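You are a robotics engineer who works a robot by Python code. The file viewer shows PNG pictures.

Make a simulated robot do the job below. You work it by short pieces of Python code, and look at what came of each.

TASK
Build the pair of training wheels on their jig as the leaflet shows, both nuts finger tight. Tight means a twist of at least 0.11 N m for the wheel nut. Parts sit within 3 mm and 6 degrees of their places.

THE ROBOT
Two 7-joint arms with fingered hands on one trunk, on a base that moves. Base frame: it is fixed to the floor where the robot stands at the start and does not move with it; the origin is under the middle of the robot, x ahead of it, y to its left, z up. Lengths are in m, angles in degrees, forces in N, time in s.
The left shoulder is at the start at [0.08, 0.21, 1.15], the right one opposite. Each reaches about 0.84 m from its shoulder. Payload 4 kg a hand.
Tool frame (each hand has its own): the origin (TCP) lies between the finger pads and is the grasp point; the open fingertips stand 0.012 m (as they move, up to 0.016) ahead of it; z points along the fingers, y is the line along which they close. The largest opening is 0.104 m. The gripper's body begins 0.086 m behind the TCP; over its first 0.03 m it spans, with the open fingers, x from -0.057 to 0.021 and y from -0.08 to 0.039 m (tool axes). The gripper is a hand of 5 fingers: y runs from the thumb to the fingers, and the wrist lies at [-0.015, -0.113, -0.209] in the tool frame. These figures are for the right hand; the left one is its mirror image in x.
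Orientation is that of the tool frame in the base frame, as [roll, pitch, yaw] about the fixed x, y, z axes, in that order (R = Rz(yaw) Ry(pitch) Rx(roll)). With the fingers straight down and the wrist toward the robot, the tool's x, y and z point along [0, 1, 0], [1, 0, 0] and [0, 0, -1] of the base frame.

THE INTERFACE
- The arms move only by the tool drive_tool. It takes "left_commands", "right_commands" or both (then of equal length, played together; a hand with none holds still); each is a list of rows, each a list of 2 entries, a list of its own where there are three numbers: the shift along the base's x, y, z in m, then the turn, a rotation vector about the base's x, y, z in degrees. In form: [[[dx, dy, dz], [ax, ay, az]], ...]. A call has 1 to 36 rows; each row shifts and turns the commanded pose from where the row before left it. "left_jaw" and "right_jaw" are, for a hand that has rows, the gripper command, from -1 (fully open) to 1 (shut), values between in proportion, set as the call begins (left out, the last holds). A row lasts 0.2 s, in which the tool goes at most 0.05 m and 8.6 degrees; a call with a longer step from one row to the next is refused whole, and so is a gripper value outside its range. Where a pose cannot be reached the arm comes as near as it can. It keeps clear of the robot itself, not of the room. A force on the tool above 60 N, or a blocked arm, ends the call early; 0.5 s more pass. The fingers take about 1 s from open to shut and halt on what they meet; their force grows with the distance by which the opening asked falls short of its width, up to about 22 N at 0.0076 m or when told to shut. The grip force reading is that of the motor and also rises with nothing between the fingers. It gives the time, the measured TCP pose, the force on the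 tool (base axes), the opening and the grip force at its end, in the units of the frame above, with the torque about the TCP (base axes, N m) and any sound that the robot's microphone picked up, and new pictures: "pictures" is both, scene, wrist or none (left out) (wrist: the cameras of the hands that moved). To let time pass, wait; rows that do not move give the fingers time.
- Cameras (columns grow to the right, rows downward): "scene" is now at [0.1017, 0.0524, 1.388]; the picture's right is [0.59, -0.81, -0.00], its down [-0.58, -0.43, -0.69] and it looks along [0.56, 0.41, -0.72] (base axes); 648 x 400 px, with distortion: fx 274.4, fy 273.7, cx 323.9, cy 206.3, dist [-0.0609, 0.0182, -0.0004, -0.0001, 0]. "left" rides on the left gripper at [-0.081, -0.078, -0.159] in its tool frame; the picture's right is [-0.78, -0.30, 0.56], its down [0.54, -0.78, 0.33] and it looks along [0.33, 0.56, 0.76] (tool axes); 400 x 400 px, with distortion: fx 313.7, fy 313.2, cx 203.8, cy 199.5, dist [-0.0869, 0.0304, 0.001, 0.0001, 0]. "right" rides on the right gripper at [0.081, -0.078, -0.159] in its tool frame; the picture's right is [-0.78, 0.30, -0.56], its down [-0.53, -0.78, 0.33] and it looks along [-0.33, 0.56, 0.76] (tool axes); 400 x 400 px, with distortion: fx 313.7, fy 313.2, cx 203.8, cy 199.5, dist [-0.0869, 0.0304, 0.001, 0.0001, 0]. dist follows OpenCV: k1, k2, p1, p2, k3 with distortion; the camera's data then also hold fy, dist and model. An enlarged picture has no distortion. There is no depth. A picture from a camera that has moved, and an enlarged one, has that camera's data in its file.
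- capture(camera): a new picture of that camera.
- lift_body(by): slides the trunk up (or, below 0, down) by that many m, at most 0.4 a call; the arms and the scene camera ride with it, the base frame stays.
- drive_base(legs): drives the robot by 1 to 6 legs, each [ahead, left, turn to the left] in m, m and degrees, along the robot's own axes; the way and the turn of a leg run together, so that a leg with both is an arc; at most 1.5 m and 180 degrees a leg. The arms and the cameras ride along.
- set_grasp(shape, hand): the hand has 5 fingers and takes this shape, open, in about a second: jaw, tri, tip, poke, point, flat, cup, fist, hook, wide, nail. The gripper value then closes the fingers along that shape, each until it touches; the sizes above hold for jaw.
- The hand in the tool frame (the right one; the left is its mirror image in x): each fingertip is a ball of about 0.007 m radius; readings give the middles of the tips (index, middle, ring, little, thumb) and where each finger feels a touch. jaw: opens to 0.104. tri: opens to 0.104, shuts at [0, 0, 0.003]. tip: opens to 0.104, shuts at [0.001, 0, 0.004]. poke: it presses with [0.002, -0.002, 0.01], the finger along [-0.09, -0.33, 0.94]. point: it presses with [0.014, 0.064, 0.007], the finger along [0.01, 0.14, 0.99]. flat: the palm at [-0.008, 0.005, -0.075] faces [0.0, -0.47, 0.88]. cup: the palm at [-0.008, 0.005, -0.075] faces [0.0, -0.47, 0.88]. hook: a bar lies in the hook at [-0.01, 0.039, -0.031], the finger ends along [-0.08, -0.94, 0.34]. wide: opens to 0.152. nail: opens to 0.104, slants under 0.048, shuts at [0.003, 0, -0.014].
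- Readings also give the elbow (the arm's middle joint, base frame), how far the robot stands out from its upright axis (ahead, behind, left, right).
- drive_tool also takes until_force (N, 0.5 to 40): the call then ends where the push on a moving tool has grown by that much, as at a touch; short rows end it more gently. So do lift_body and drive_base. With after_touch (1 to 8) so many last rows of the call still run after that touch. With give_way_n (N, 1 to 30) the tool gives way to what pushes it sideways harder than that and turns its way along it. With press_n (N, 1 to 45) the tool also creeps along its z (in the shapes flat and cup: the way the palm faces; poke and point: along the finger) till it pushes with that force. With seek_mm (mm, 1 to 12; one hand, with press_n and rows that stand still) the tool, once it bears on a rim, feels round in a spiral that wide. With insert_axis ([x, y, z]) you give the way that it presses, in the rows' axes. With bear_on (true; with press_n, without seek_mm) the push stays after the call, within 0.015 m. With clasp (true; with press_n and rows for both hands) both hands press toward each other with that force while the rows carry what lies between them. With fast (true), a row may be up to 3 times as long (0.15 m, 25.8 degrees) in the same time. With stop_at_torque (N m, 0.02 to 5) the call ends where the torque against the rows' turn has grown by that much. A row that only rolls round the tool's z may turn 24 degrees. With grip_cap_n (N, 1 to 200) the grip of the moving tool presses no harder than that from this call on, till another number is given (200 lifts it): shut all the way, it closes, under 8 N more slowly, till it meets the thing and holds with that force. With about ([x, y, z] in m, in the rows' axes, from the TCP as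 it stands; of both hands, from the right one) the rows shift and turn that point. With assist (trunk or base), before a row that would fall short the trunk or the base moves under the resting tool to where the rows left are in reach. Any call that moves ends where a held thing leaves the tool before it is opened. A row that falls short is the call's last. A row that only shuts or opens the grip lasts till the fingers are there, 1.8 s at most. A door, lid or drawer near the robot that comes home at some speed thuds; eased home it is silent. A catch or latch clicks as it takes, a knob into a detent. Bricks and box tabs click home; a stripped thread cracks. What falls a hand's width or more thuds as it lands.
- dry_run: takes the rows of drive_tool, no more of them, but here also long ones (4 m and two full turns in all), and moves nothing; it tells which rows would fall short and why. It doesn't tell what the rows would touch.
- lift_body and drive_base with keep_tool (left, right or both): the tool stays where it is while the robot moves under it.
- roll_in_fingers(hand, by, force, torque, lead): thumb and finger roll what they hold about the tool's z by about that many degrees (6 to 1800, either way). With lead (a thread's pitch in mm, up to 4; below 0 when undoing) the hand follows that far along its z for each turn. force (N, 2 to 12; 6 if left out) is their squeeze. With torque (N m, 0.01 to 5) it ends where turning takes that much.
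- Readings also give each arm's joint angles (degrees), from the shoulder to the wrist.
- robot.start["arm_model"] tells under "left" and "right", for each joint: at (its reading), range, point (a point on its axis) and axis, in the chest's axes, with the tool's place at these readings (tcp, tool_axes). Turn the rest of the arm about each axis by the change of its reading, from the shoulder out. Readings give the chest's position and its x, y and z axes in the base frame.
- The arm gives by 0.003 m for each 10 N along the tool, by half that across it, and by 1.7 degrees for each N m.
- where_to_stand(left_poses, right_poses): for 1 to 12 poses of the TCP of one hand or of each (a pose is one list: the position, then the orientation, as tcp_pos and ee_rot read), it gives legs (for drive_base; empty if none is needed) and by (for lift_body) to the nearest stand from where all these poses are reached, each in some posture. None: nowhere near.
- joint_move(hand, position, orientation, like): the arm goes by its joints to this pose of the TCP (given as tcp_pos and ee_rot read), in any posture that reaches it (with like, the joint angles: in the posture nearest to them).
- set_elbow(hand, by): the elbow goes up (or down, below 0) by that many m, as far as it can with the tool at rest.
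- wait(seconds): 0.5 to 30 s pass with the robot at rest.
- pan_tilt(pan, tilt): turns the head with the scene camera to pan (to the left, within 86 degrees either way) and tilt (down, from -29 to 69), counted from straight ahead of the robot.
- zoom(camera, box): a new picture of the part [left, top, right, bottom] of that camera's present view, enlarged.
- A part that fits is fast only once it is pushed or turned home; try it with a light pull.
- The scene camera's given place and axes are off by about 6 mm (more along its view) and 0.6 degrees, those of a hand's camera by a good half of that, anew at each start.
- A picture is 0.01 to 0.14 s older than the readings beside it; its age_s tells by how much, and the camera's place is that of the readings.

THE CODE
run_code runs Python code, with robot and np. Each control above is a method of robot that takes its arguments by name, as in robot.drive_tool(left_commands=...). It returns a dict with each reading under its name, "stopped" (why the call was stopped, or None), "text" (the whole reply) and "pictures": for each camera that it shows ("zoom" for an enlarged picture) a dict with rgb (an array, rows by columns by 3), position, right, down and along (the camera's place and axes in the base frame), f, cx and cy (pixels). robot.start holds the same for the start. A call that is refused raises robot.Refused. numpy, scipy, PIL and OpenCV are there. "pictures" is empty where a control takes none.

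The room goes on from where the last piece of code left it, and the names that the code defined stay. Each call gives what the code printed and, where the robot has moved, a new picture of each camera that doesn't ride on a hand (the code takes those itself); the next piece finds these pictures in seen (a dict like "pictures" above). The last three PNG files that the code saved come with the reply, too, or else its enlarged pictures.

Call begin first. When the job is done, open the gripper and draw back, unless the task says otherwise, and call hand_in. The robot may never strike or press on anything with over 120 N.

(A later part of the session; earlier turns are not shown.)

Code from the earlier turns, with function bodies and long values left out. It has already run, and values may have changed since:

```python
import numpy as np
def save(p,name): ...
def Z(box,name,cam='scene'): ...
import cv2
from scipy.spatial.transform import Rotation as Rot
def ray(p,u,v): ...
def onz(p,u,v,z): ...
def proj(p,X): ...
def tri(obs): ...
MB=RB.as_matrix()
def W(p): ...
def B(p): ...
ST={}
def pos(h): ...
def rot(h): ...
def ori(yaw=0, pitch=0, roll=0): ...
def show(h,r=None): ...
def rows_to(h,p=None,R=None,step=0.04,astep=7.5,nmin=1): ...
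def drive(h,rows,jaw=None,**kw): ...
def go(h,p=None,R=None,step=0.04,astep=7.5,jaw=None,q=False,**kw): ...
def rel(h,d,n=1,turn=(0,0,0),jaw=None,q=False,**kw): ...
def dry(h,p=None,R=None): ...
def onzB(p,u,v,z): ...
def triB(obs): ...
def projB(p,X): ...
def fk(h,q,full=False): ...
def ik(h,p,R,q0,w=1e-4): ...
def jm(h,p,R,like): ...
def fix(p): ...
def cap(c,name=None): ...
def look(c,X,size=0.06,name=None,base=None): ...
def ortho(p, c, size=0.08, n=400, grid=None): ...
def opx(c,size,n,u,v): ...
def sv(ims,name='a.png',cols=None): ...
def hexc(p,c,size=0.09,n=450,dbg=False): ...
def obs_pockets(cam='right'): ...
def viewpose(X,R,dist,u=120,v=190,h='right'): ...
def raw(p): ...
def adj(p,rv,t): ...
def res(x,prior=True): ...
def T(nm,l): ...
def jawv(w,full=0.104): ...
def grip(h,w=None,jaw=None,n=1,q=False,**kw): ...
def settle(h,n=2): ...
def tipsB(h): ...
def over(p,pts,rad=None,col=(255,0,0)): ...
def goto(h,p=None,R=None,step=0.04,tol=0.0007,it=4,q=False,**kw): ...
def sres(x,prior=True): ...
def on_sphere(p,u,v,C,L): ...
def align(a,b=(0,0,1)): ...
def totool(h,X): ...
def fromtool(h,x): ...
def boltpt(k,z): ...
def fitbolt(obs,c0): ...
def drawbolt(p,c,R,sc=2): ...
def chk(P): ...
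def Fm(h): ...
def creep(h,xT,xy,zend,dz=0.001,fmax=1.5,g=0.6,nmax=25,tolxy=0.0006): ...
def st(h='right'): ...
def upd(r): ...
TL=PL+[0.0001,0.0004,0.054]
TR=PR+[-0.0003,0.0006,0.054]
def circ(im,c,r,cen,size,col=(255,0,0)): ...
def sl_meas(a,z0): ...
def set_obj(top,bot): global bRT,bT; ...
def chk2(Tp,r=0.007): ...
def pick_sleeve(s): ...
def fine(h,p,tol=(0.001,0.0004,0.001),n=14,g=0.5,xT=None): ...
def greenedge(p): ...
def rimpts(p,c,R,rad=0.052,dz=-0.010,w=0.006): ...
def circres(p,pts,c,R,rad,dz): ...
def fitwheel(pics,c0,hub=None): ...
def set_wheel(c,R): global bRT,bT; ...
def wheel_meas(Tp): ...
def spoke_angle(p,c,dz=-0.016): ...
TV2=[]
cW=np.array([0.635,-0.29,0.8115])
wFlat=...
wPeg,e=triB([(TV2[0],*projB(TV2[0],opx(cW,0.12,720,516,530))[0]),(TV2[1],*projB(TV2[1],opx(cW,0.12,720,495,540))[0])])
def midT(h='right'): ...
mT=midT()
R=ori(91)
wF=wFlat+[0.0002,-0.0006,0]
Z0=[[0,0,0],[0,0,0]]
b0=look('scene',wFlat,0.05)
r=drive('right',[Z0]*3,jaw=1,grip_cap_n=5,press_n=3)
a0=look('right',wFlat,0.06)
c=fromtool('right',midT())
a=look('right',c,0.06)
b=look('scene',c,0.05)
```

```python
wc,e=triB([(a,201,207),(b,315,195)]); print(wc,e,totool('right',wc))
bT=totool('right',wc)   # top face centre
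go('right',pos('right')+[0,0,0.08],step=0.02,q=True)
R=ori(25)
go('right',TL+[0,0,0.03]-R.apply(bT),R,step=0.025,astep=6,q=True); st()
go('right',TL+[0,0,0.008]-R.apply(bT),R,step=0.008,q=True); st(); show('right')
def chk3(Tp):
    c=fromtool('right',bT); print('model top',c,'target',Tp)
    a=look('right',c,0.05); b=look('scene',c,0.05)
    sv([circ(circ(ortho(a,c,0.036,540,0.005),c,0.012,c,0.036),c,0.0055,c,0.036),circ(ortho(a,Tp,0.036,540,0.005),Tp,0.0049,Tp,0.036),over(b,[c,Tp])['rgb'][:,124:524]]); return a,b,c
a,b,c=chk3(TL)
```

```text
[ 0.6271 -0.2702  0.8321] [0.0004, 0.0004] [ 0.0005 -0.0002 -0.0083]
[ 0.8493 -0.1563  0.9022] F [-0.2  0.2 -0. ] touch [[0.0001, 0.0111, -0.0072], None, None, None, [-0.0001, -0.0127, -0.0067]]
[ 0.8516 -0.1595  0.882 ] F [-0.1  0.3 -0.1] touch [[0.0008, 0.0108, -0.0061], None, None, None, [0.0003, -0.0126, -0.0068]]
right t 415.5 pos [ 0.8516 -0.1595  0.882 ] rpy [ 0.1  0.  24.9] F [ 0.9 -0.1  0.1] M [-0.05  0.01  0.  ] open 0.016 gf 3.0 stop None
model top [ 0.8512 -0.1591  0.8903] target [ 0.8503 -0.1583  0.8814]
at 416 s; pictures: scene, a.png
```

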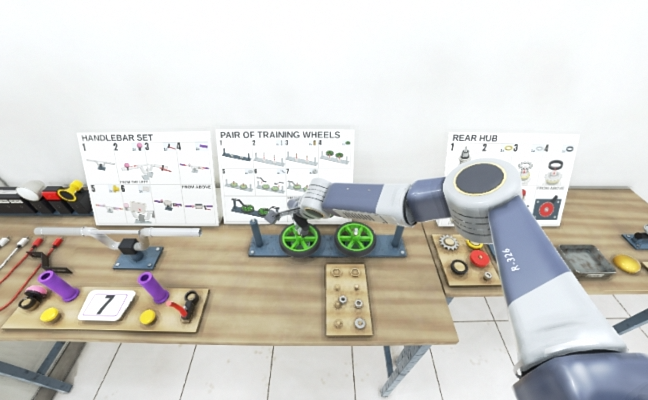

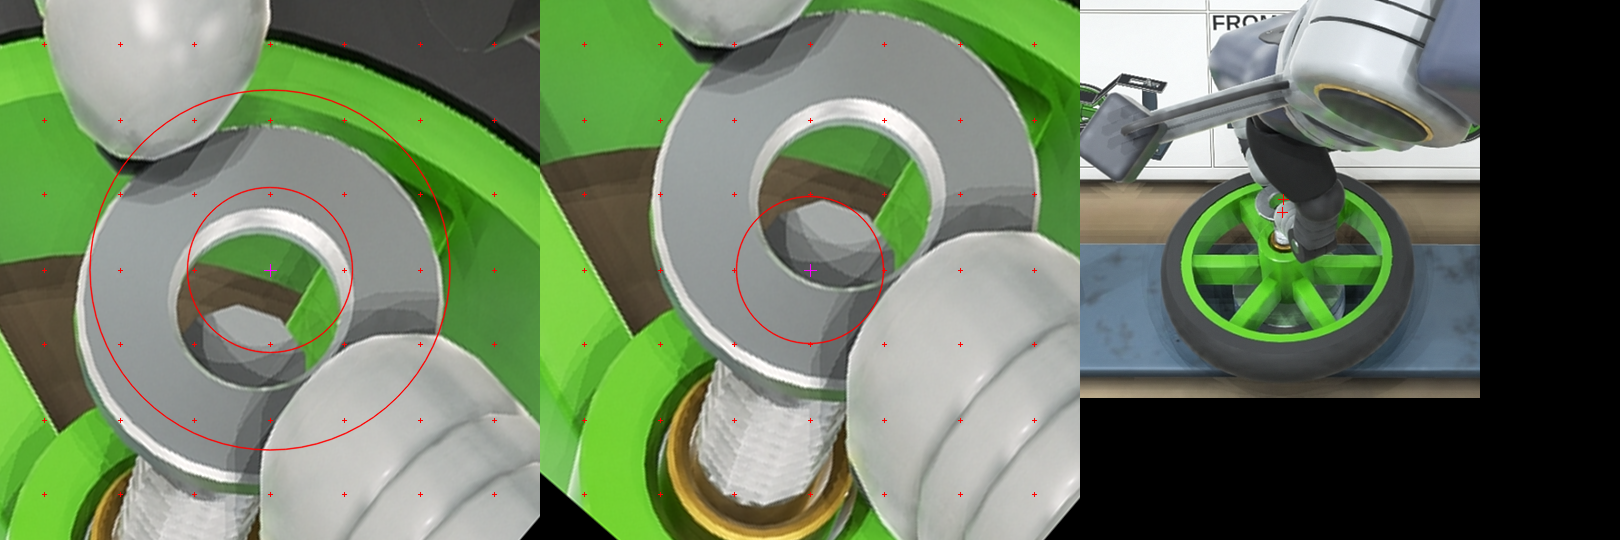

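```python
R=ori(68)
go('right',TL+[0,0,0.010]-R.apply(bT),R,step=0.008,astep=6,q=True); st(); print(ST['right_joint angles'])
def chk3(Tp):
    c=fromtool('right',bT); print('model top',c,'target',Tp)
    a=look('right',c,0.05); b=look('scene',c,0.05)
    sv([circ(circ(ortho(p,c,0.036,450,0.005),c,0.012,c,0.036),c,0.006,c,0.036) for p in (a,b)]+[circ(ortho(p,Tp,0.036,450,0.005),Tp,0.0049,Tp,0.036) for p in (a,b)],cols=2); return a,b,c
a,b,c=chk3(TL)
```

```text
[ 0.8508 -0.1598  0.8835] F [ 0.6  0.  -0.3] touch [[0.0012, 0.0106, -0.0068], None, None, None, [-0.0005, -0.0125, -0.0074]]
[0.8, 75.1, -91.5, 34.7, 108.9, -47.6, -45.7]
model top [ 0.8503 -0.1598  0.8918] target [ 0.8503 -0.1583  0.8814]
at 418 s; pictures: scene, a.png
```

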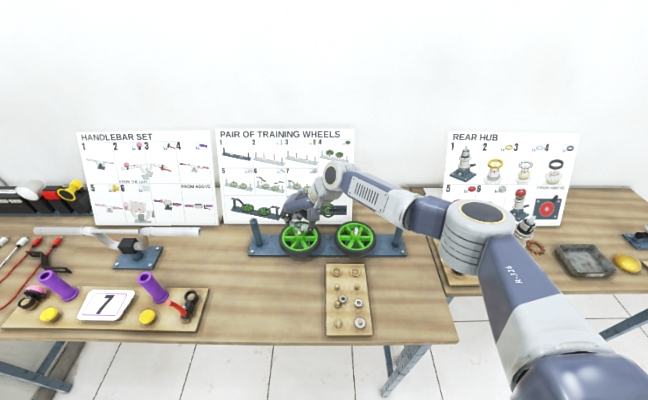

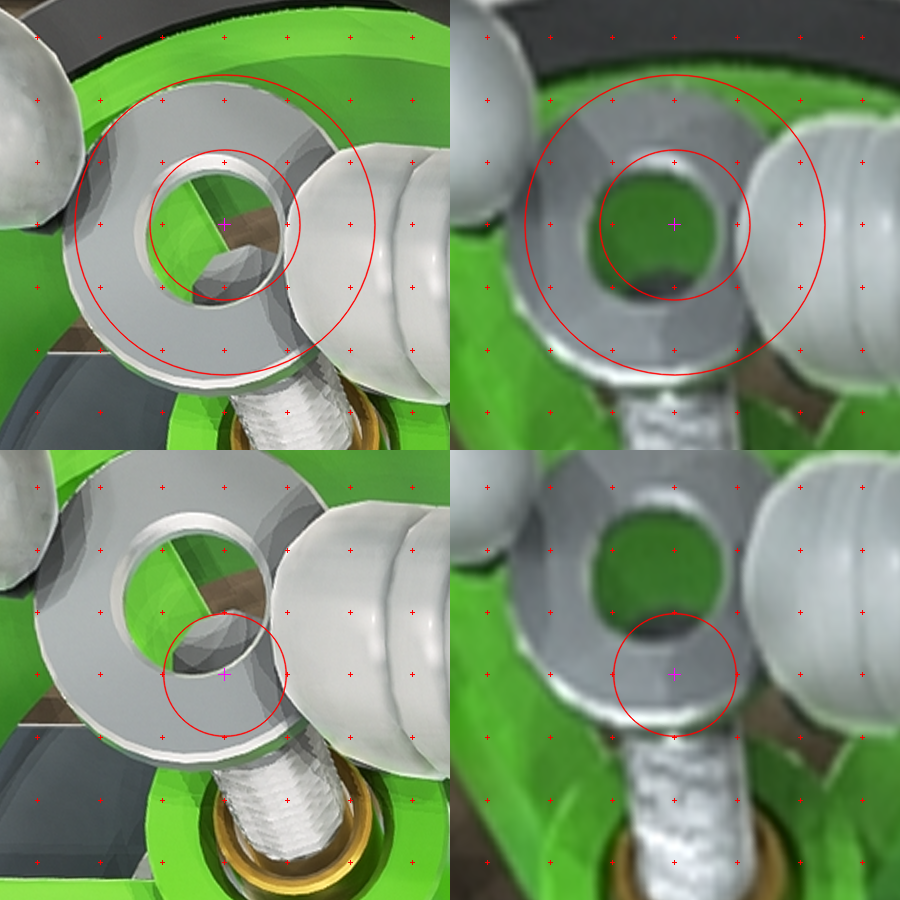

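```python
def camtool(p,h='right'):
    p=raw(p); Rc=MB.T@np.array([p['right'],p['down'],p['along']]).T
    return totool(h,B(p['position'])), (rot(h).inv()*Rot.from_matrix(Rc)).as_rotvec(degrees=True)
for i in range(3):
    p=cap('right'); print(camtool(p),pos('right')); settle('right')
print(camtool(a))
for d in ([0,0.001,0],[0,0,-0.001],[0,0,-0.001]):
    rel('right',d,q=True); settle('right'); p=cap('right'); print(camtool(p),pos('right'))
    z=robot.zoom(camera='right',box=[140,220,220,300])['pictures']['zoom']; print(camtool(z))
```

```text
(array([ 0.0818, -0.0777, -0.1593]), array([-38.7094,  38.6605, 143.603 ])) [ 0.8508 -0.1598  0.8835]
(array([ 0.0816, -0.0777, -0.1595]), array([-38.6074,  38.6941, 143.6706])) [ 0.8509 -0.1598  0.8836]
(array([ 0.0819, -0.0777, -0.1592]), array([-38.7239,  38.6542, 143.6292])) [ 0.8509 -0.1598  0.8836]
(array([ 0.0818, -0.0777, -0.1593]), array([-38.7094,  38.6605, 143.603 ]))
(array([ 0.0824, -0.0779, -0.1589]), array([-38.5713,  38.4834, 143.5869])) [ 0.8511 -0.1579  0.8833]
(array([ 0.0824, -0.0779, -0.1589]), array([-38.5713,  38.4834, 143.5869]))
(array([ 0.0812, -0.0787, -0.1588]), array([-38.7257,  38.4196, 143.5887])) [ 0.8505 -0.158   0.882 ]
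(array([ 0.0812, -0.0787, -0.1588]), array([-38.7257,  38.4196, 143.5887]))
(array([ 0.0827, -0.0773, -0.1602]), array([-38.7046,  38.4242, 143.5746])) [ 0.8508 -0.1582  0.8807]
(array([ 0.0827, -0.0773, -0.1602]), array([-38.7046,  38.4242, 143.5746]))
at 423 s; pictures: scene, 871_zoom.png, 875_zoom.png, 879_zoom.png
```

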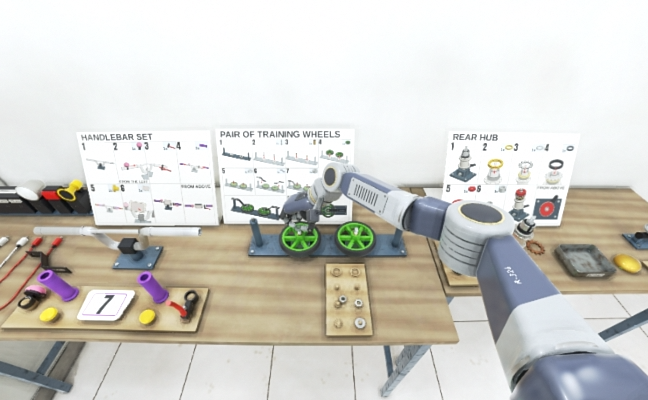

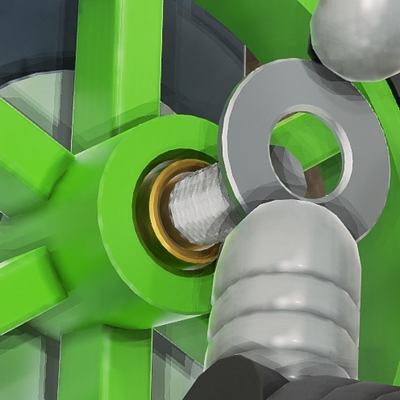

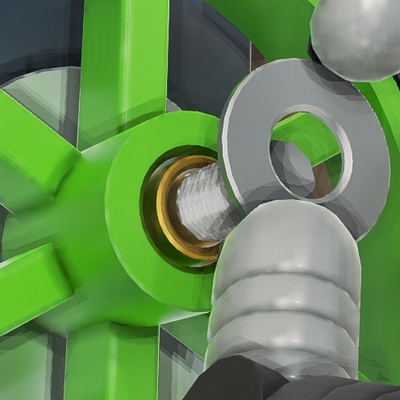

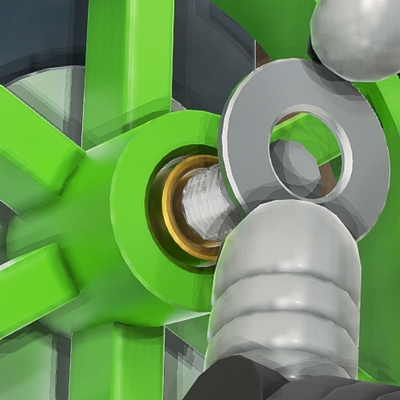

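```python
CAMT=np.array([0.0818,-0.0779,-0.1592])
def posP(p,h='right'):   # TCP as the picture's camera pose implies it
    return B(raw(p)['position'])-rot(h).apply(CAMT*([1,1,1] if h=='right' else [-1,1,1]))
def zoomr(box,c='right'):
    p=robot.zoom(camera=c,box=box)['pictures']['zoom']; p['cam']=c; return fix(p)
def big(p,s=2): return cv2.resize(np.asarray(p['rgb']).astype(np.uint8),None,fx=s,fy=s,interpolation=cv2.INTER_CUBIC)
p=zoomr([140,220,220,300]); tz=0.5*(posP(p)[2]+pos('right')[2]); dz=posP(p)[2]-tz
w_=onzB(p,308,152,posP(p)[2]+0.008); t_=onzB(p,293,168,0.8815+dz); print(w_,t_,t_-w_)
d=t_-w_
rel('right',[d[0],d[1],-0.004],2,q=True); settle('right')
p=zoomr([165,215,232,282]); sv([big(p)]); print(posP(p),pos('right'))
```

```text
[ 0.8487 -0.1567  0.8897] [ 0.8515 -0.1568  0.882 ] [ 0.0028 -0.0001 -0.0077]
[ 0.8533 -0.1584  0.876 ] [ 0.8543 -0.1569  0.8758]
at 424 s; pictures: scene, a.png
```

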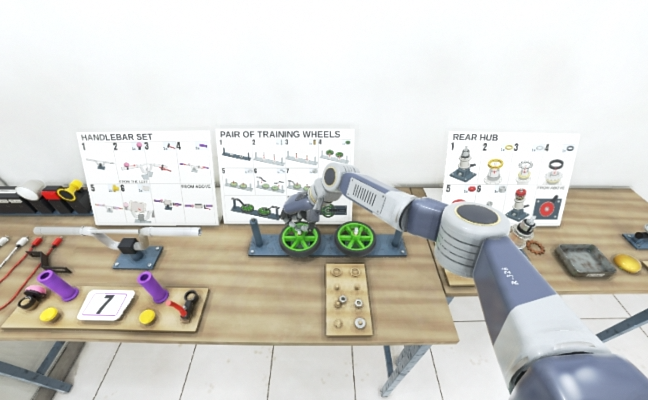

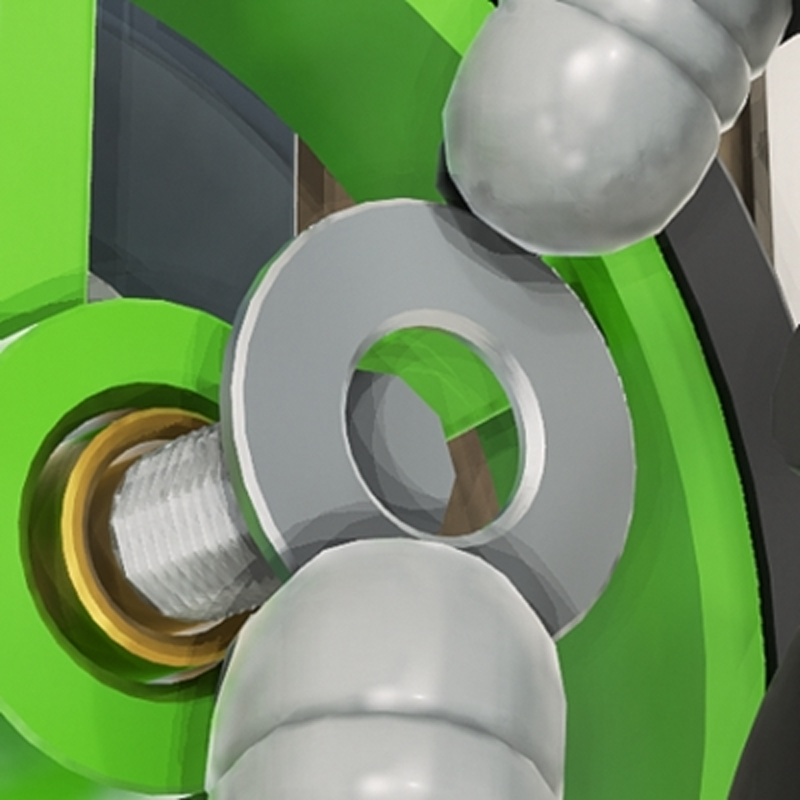

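```python
sl_=onzB(p,160/2,538/2,0.8615); print('sleeve',sl_)
for z in (0.877,0.879,0.881): print(onzB(p,372/2,465/2,z))
for dz in (0.006,0.008): print('washer',onzB(p,443/2,428/2,posP(p)[2]+dz))
b=look('scene',TL,0.04); sv([big(b)[:,248:1048],circ(ortho(p,TL,0.036,800,0.005),TL,0.0049,TL,0.036)])
```

```text
sleeve [ 0.8485 -0.1598  0.8615]
[ 0.8524 -0.1583  0.877 ]
[ 0.8511 -0.1589  0.879 ]
[ 0.8498 -0.1594  0.881 ]
washer [ 0.8535 -0.1573  0.882 ]
washer [ 0.8522 -0.1578  0.884 ]
at 424 s; pictures: a.png
```

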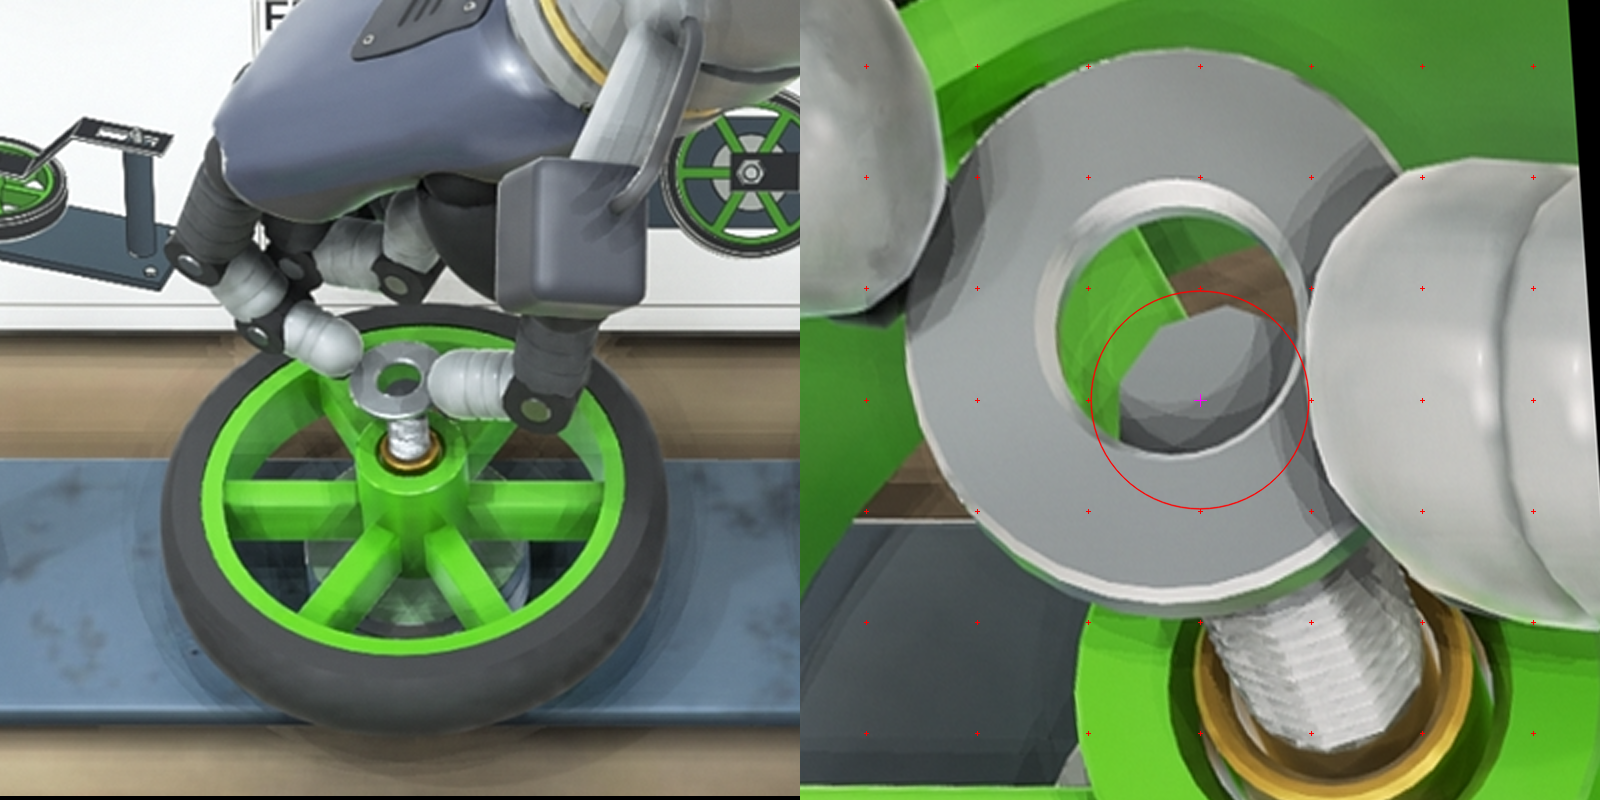

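```python
rel('right',[-0.0024,-0.0017,0.0005],2,q=True); settle('right')
def look2(Tp):
    p=zoomr([165,215,232,282]); b=look('scene',Tp,0.04); print(posP(p),pos('right'),np.round(Fm('right'),1))
    sv([big(b)[100:700,348:948],circ(ortho(p,Tp,0.036,600,0.005),Tp,0.0049,Tp,0.036)]); return p
p=look2(TL)
```

```text
[ 0.852  -0.1592  0.878 ] [ 0.8517 -0.1593  0.8786] [ 0.1 -0.2 -0. ]
at 425 s; pictures: scene, a.png
```

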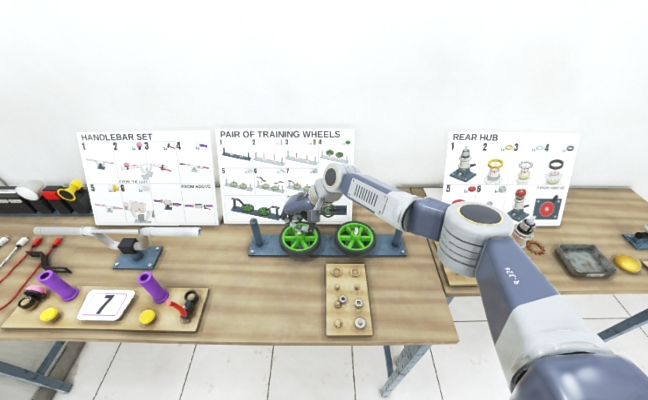

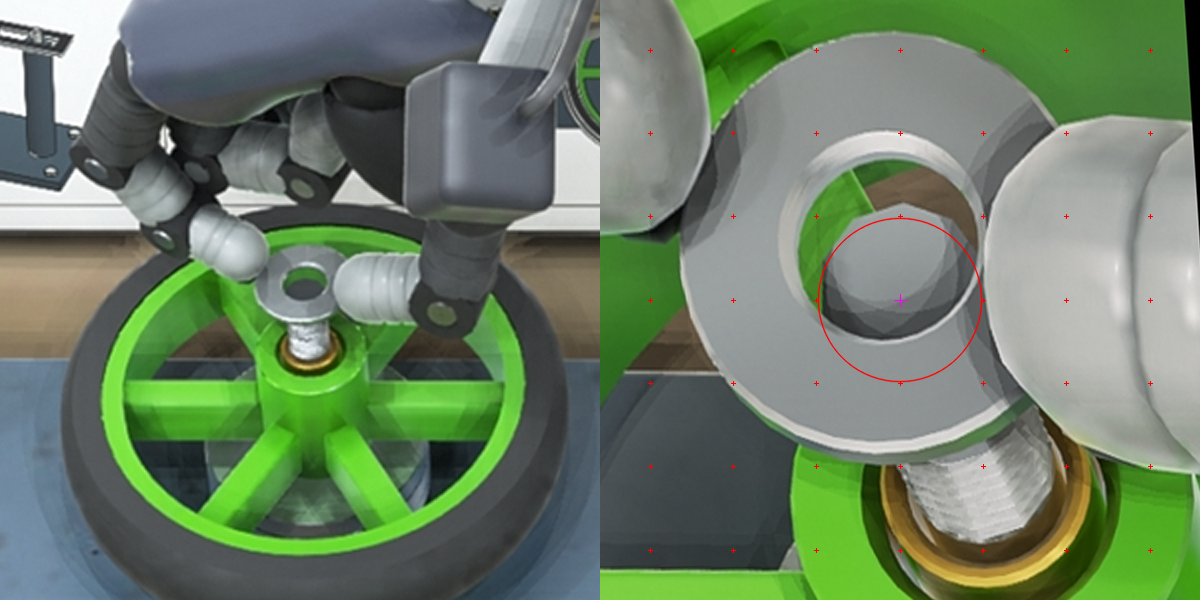

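```python
rel('right',[0,0,-0.005],5,q=True); settle('right'); p=look2(TL)
```

```text
[ 0.8517 -0.1603  0.8729] [ 0.8525 -0.1584  0.872 ] [0.3 0.3 0. ]
at 427 s; pictures: scene, a.png
```

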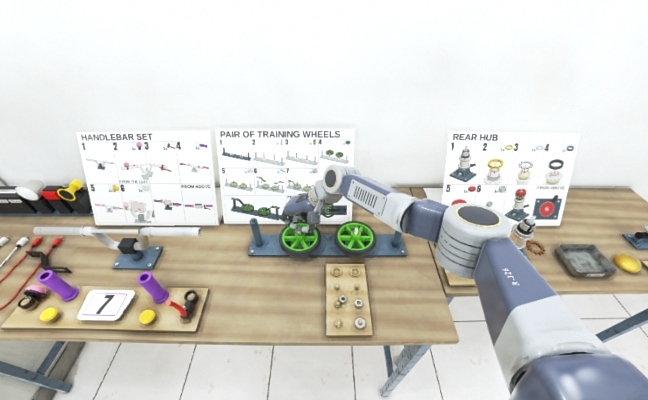

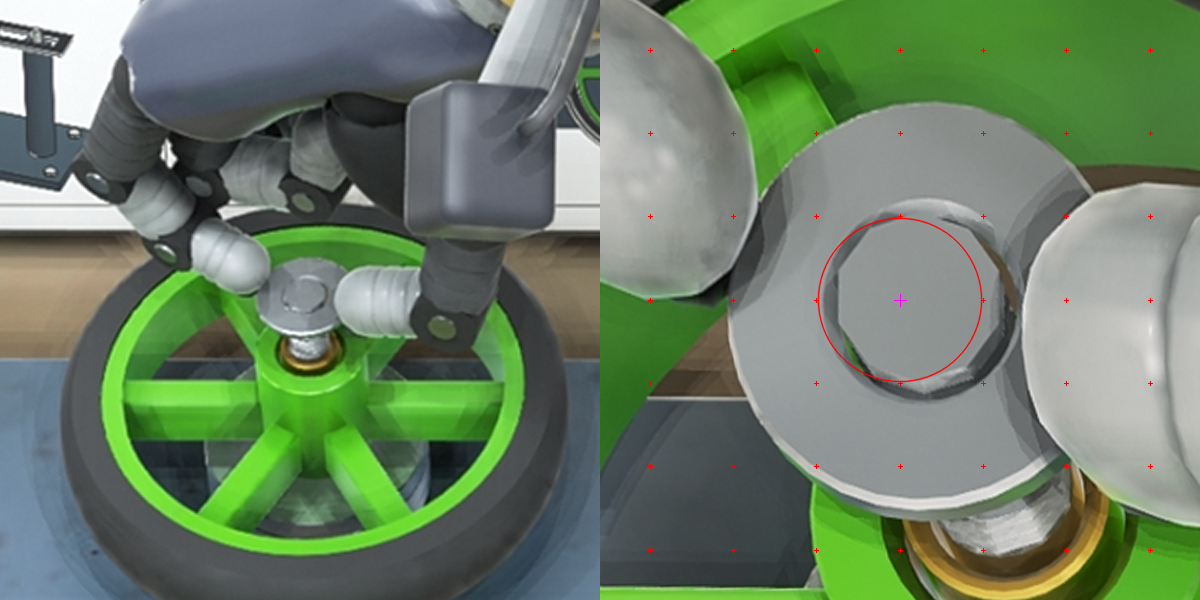

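```python
r=rel('right',[-0.0005,0.0,-0.017],9,until_force=2); st()
a0=look('right',TL-[0,0,0.015],0.06)
grip('right',0.036,n=2,q=True); rel('right',[0,0,0.045],5,q=True); st()
a=look('right',TL-[0,0,0.015],0.06); sv([a0,a,look('scene',TL-[0,0,0.015],0.04)])
```

```text
right t 429.6 pos [ 0.8522 -0.1588  0.8541] rpy [ 0.1  0.1 68. ] F [ 0.5 -0.4  0.2] M [ 0.02 -0.01  0.01] open 0.0161 gf 2.5 stop stopped in row 9 (right hand): the force on the tool changed by as much as was asked; the commanded pose now lies on the row's line, as far along as the tool got
    ['right_touch: [[0.0005, 0.0102, -0.0069], -, -, -, [0.0004, -0.0134, -0.0069]]', "right joints allow a turn about the tool's z of: [20.0, -10.0]", "stopped in row 9 (right hand): the force on the tool changed by as much as was asked; the commanded pose now lies on the row's line, as far along as the tool got"]
[ 0.8522 -0.1588  0.8541] F [ 0.5 -0.3  0.8] touch [[0.001, 0.0107, -0.0069], None, None, None, [-0.0001, -0.0132, -0.007]]
[ 0.8506 -0.1606  0.9003] F [ 0.2  0.1 -0.3] touch None
at 434 s; pictures: scene, a.png
```

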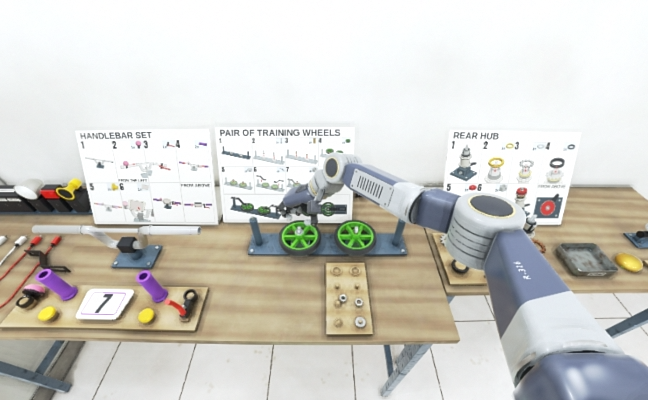

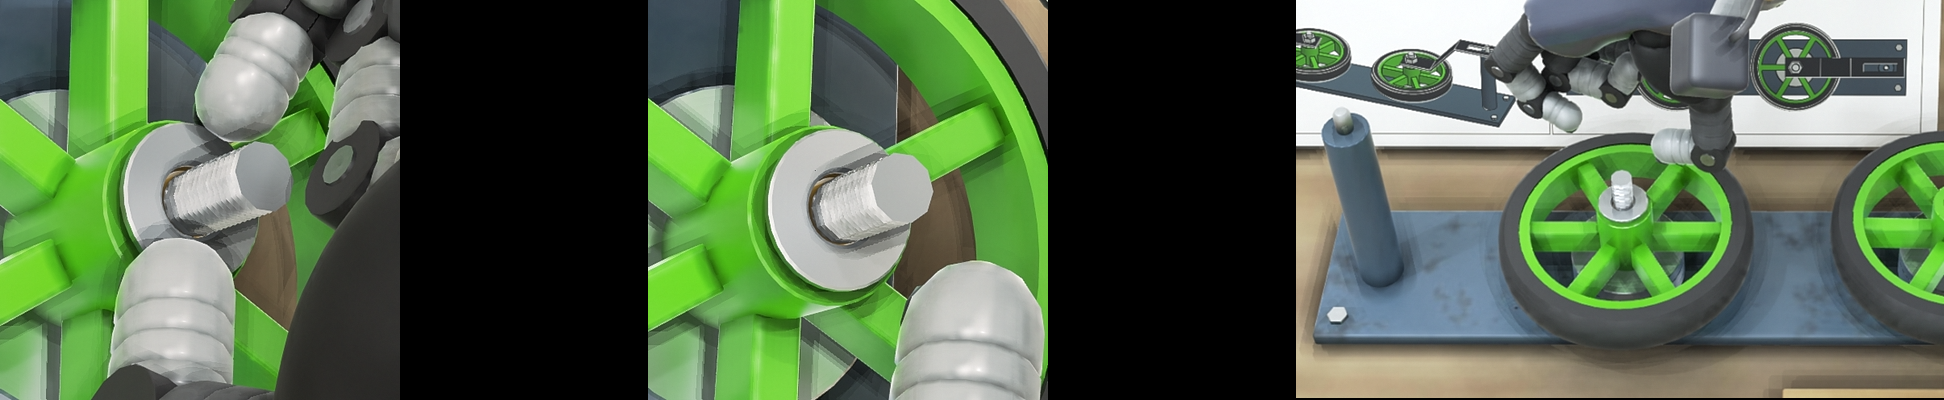

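```python
def avgpos(h='right'):
    settle(h); return 0.5*(pos(h)+posP(cap(h),h))
grip('right',0.034,n=1,q=True); mT=np.array([0.002,0.0,-0.014])
R=ori(80)
go('right',[0.80,-0.22,0.93],q=True)
go('right',np.r_[wPeg[:2],0.87]-R.apply(mT),R,step=0.03,q=True)
go('right',np.r_[wPeg[:2],0.835]-R.apply(mT),R,step=0.01,q=True)
P=avgpos(); tg=np.r_[wPeg[:2],0.8087+0.014]-R.apply(mT); print(P,tg)
rel('right',tg-P,4,q=True); print(avgpos(),ST.get('right_touch'))
a=look('right',wPeg,0.06); b=look('scene',wPeg,0.04)
sv([big(a,1.5),big(b,1.5)[:,186:786]])
```

```text
[ 0.6093 -0.3129  0.8208] [ 0.6063 -0.3149  0.8087]
[ 0.6062 -0.3136  0.8086] None
at 441 s; pictures: scene, a.png
```

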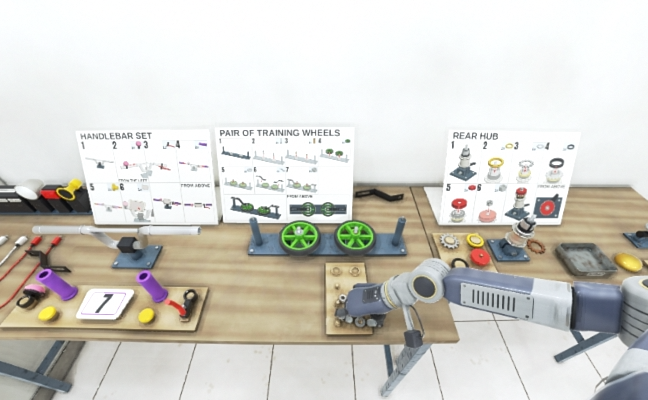

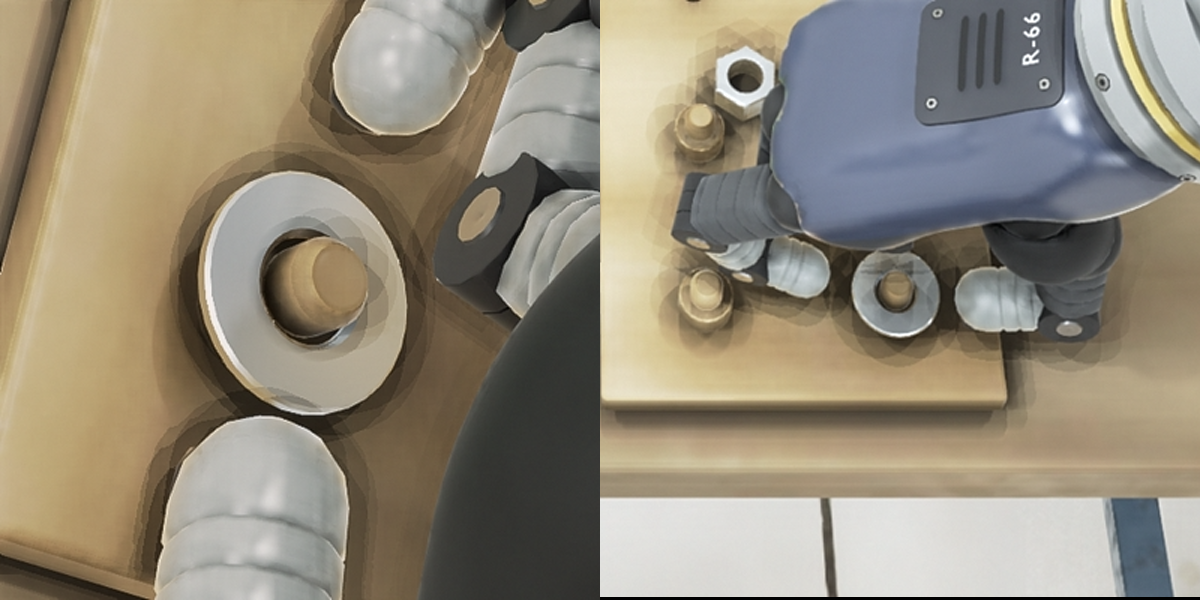

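```python
Pp=posP(a); w_=onzB(a,307/1.5,291/1.5,wPeg[2]); print(w_, rot('right').inv().apply(w_-Pp))
wt=rot('right').inv().apply(w_-Pp); e=rot('right').apply([wt[0]-0.0008,wt[1]+0.0007,0]); print(e)
rel('right',[e[0],e[1],0],1,q=True)
r=drive('right',[Z0]*3,jaw=1,grip_cap_n=5); show('right',r); print(ST['right_fingertips'])
a0=look('right',wPeg,0.06)
rel('right',[0,0,0.024],4,q=True); st(); show('right'); print(ST['right_fingertips'])
c=fromtool('right',midT())
a=look('right',c,0.06); b=look('scene',c,0.05); sv([a0,a,b])
```

```text
[ 0.6049 -0.3138  0.8184] [ 0.0013 -0.0003 -0.0103]
[-0.0004  0.0005 -0.    ]
right t 443.2 pos [ 0.6046 -0.3144  0.8088] rpy [ 0.   0.1 79.9] F [-0.1 -1.1  2.1] M [ 0.02  0.02 -0.01] open 0.0174 gf 4.8 stop None
    ['left_mean force: [-0.07, -0.01, 0.01]', 'right_mean force: [0.12, -0.21, 1.28]', 'right_touch: [[0.0016, 0.0112, -0.0097], -, -, -, [0.0025, -0.0124, -0.0099]]', "right joints allow a turn about the tool's z of: [0.0, -160.0]"]
[[0.0033, 0.0148, -0.0139], [-0.009, -0.0031, -0.055], [-0.0249, -0.0071, -0.0628], [-0.0356, -0.0087, -0.0688], [0.003, -0.0169, -0.015]]
[ 0.607  -0.3131  0.832 ] F [0.  0.3 0.2] touch [[0.0021, 0.0111, -0.0094], None, None, None, [0.0041, -0.0114, -0.0088]]
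right t 444.9 pos [ 0.607  -0.3131  0.832 ] rpy [ 0.   0.1 79.9] F [0.  0.  0.1] M [ 0.03 -0.   -0.01] open 0.0165 gf 4.6 stop None
[[0.0029, 0.0154, -0.0124], [-0.0088, -0.0032, -0.0567], [-0.0249, -0.0049, -0.0632], [-0.0369, -0.0058, -0.0689], [0.003, -0.0169, -0.015]]
at 445 s; pictures: scene, a.png
```

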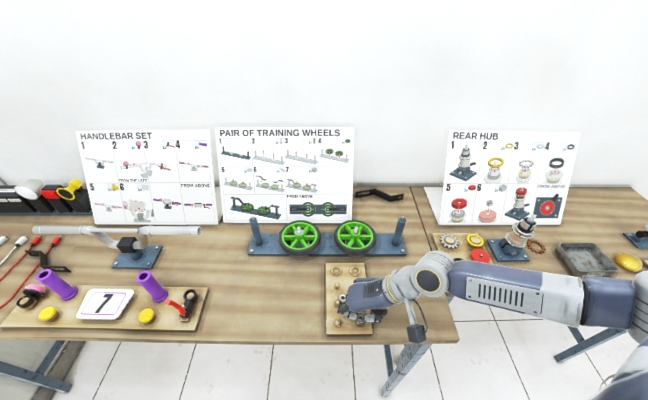

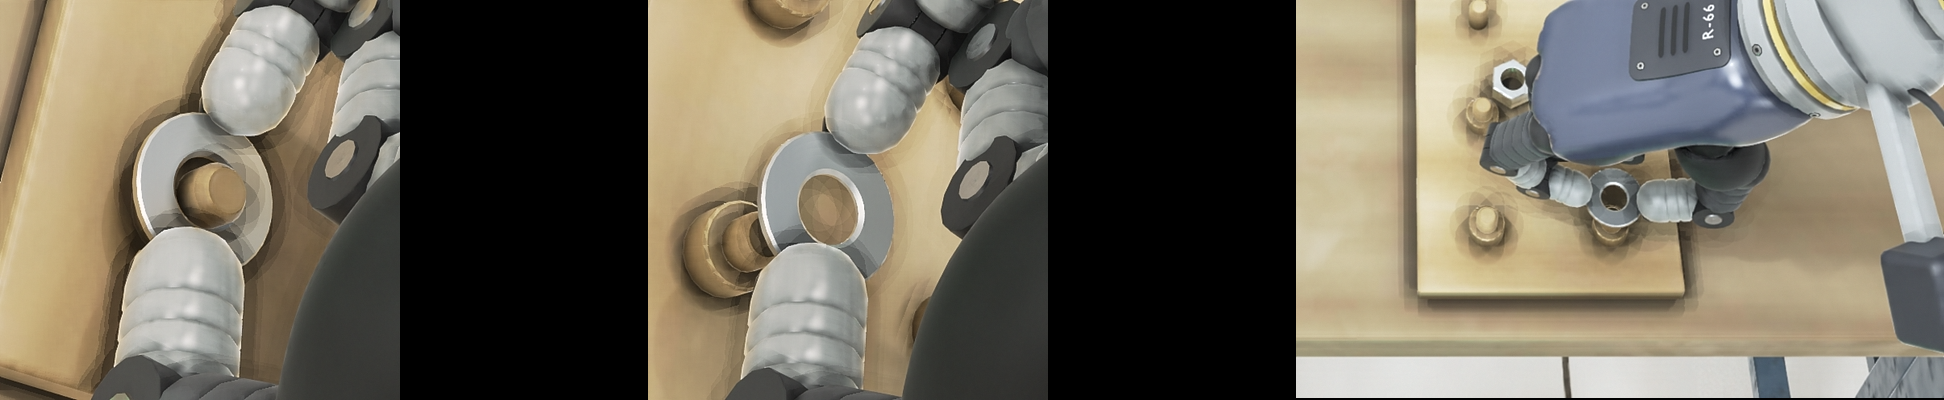

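```python
p0=zoomr([160,215,227,282]); upd(robot.wait(seconds=3)); p1=zoomr([160,215,227,282]); show('right'); print(ST['right_touch'],ST['right_fingertips']); sv([p0,p1])
wc,e=triB([(a,181,208),(b,318,197)]); print(wc,e,totool('right',wc))
```

```text
right t 447.9 pos [ 0.607  -0.3131  0.832 ] rpy [ 0.   0.1 79.9] F [-0.5  0.5 -0.4] M [-0.   -0.01 -0.05] open 0.0157 gf 5.2 stop None
[[0.0004, 0.0099, -0.0098], None, None, None, [0.0025, -0.012, -0.0088]] [[0.0031, 0.0138, -0.0127], [-0.0088, -0.0032, -0.0567], [-0.0249, -0.0049, -0.0632], [-0.0369, -0.0058, -0.0689], [0.0019, -0.0173, -0.0145]]
[ 0.6059 -0.3129  0.8385] [0.0004, 0.0004] [ 0.0011  0.     -0.0065]
at 448 s; pictures: scene, a.png
```

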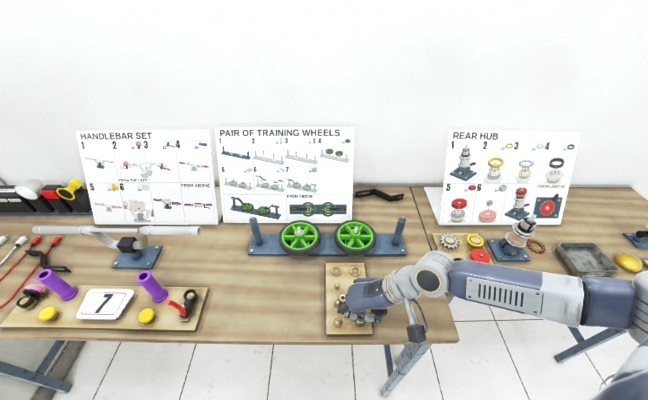

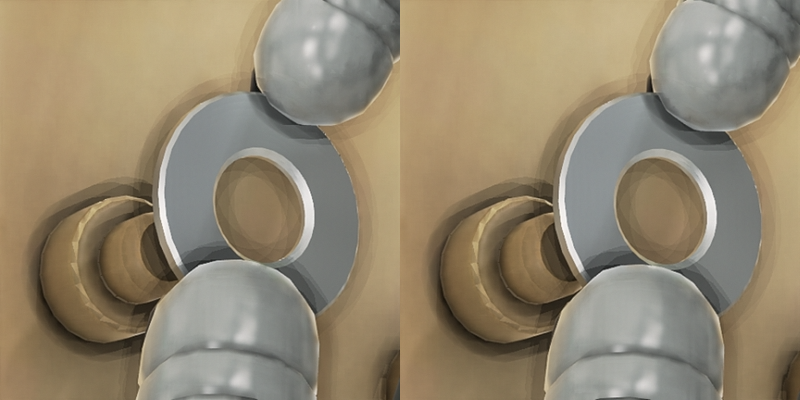

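```python
bT=np.array([0.0005,-0.0005,-0.009])
go('right',pos('right')+[0,0,0.085],step=0.02,q=True)
R=ori(68)
go('right',TR+[0,0,0.03]-R.apply(bT),R,step=0.025,astep=6,q=True)
P=avgpos(); rel('right',TR+[0,0,0.0065]-R.apply(bT)-P,5,q=True); settle('right'); p=look2(TR)
```

```text
[ 0.8484 -0.3241  0.8797] [ 0.849  -0.3239  0.8801] [ 0.1 -0.1 -0.1]
at 454 s; pictures: scene, a.png
```

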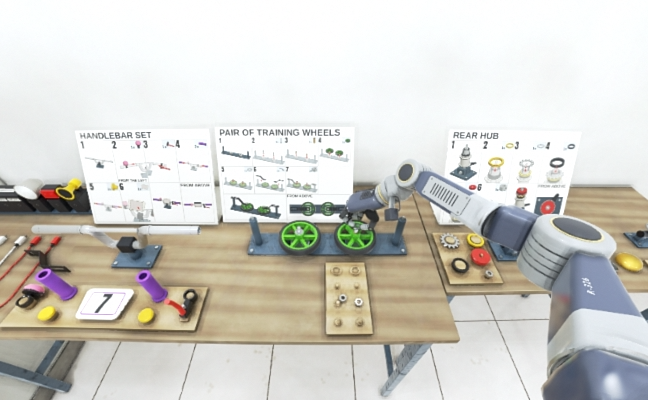

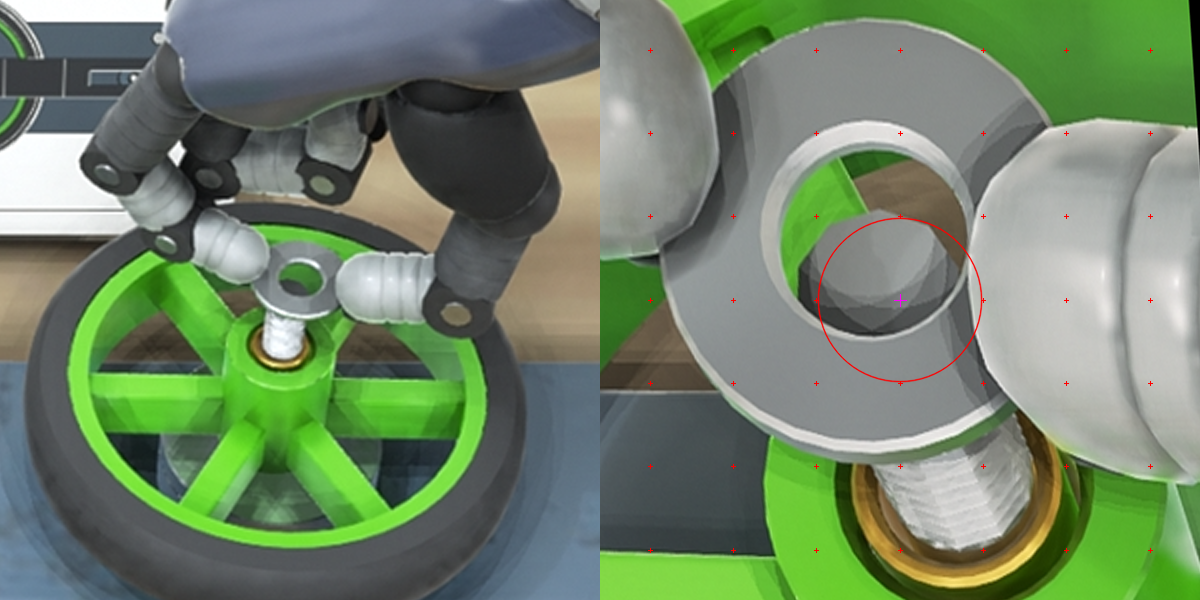

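```python
rel('right',[0.0012,0.0011,-0.004],3,q=True); settle('right'); p=look2(TR)
```

```text
[ 0.8505 -0.3237  0.8771] [ 0.8487 -0.3232  0.876 ] [0.1 0.  0. ]
at 456 s; pictures: scene, a.png
```

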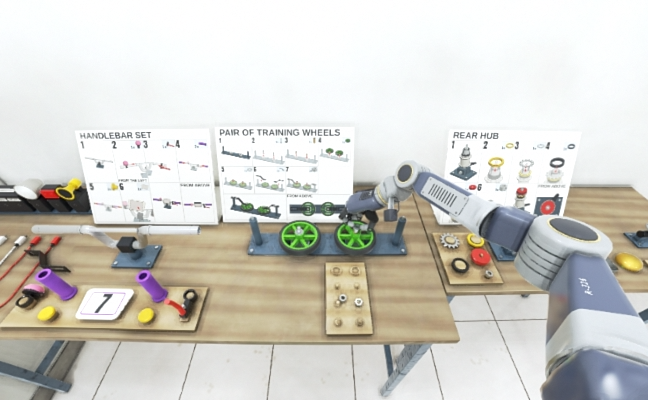

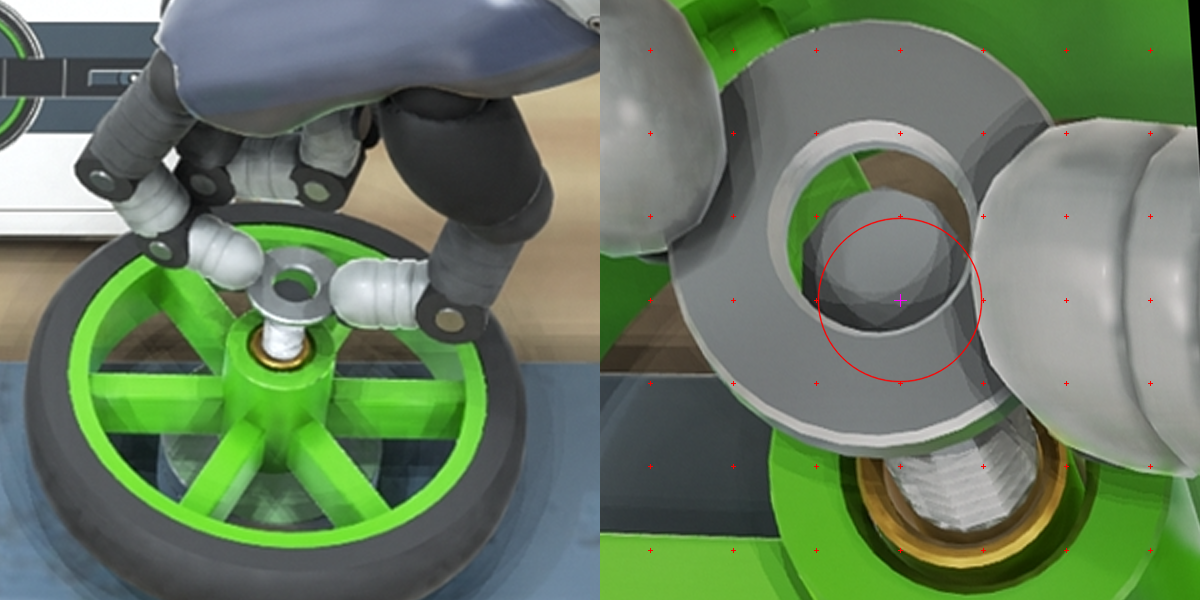

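```python
rel('right',[0.0003,0.0004,-0.005],5,q=True); settle('right'); p=look2(TR)
```

```text
[ 0.8498 -0.323   0.8724] [ 0.8489 -0.3226  0.8722] [-0.1  0.1  0.5]
at 457 s; pictures: scene, a.png
```

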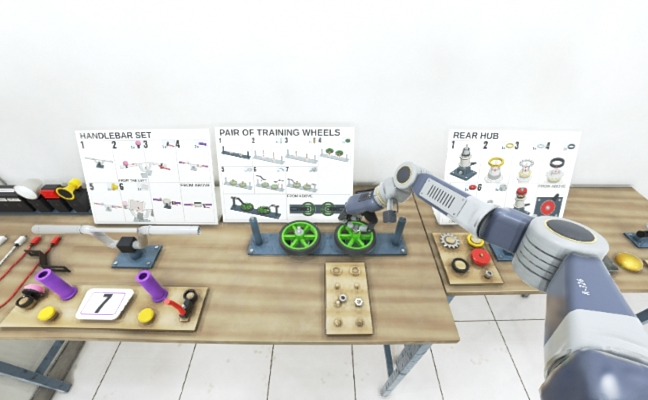

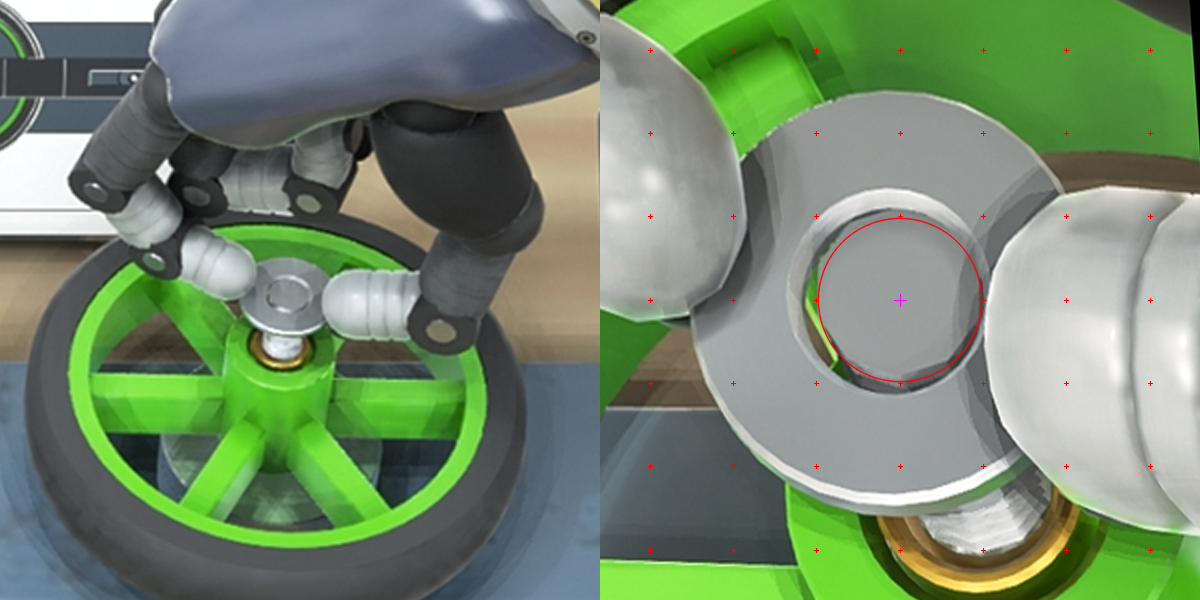

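```python
r=rel('right',[0,-0.0005,-0.017],9,until_force=2,q=True); st()
grip('right',0.036,n=2,q=True); rel('right',[0,0,0.06],5,q=True); st()
a=look('right',TR-[0,0,0.015],0.06); 
go('right',[0.80,-0.36,0.97],ori(0),q=True); settle('right')
b0=cap('right'); BV=[b0]
sv([a,b0]); print(ST['right_joint angles'])
```

```text
[ 0.849  -0.3237  0.8559] F [0.1 0.4 1.6] touch [[0.0015, 0.0111, -0.0098], None, None, None, [0.0022, -0.012, -0.0097]]
[ 0.849  -0.3234  0.9157] F [-0.5 -0.3 -0.3] touch None
[33.7, 102.0, -113.4, 92.2, 62.6, -49.5, 75.4]
at 467 s; pictures: scene, a.png
```

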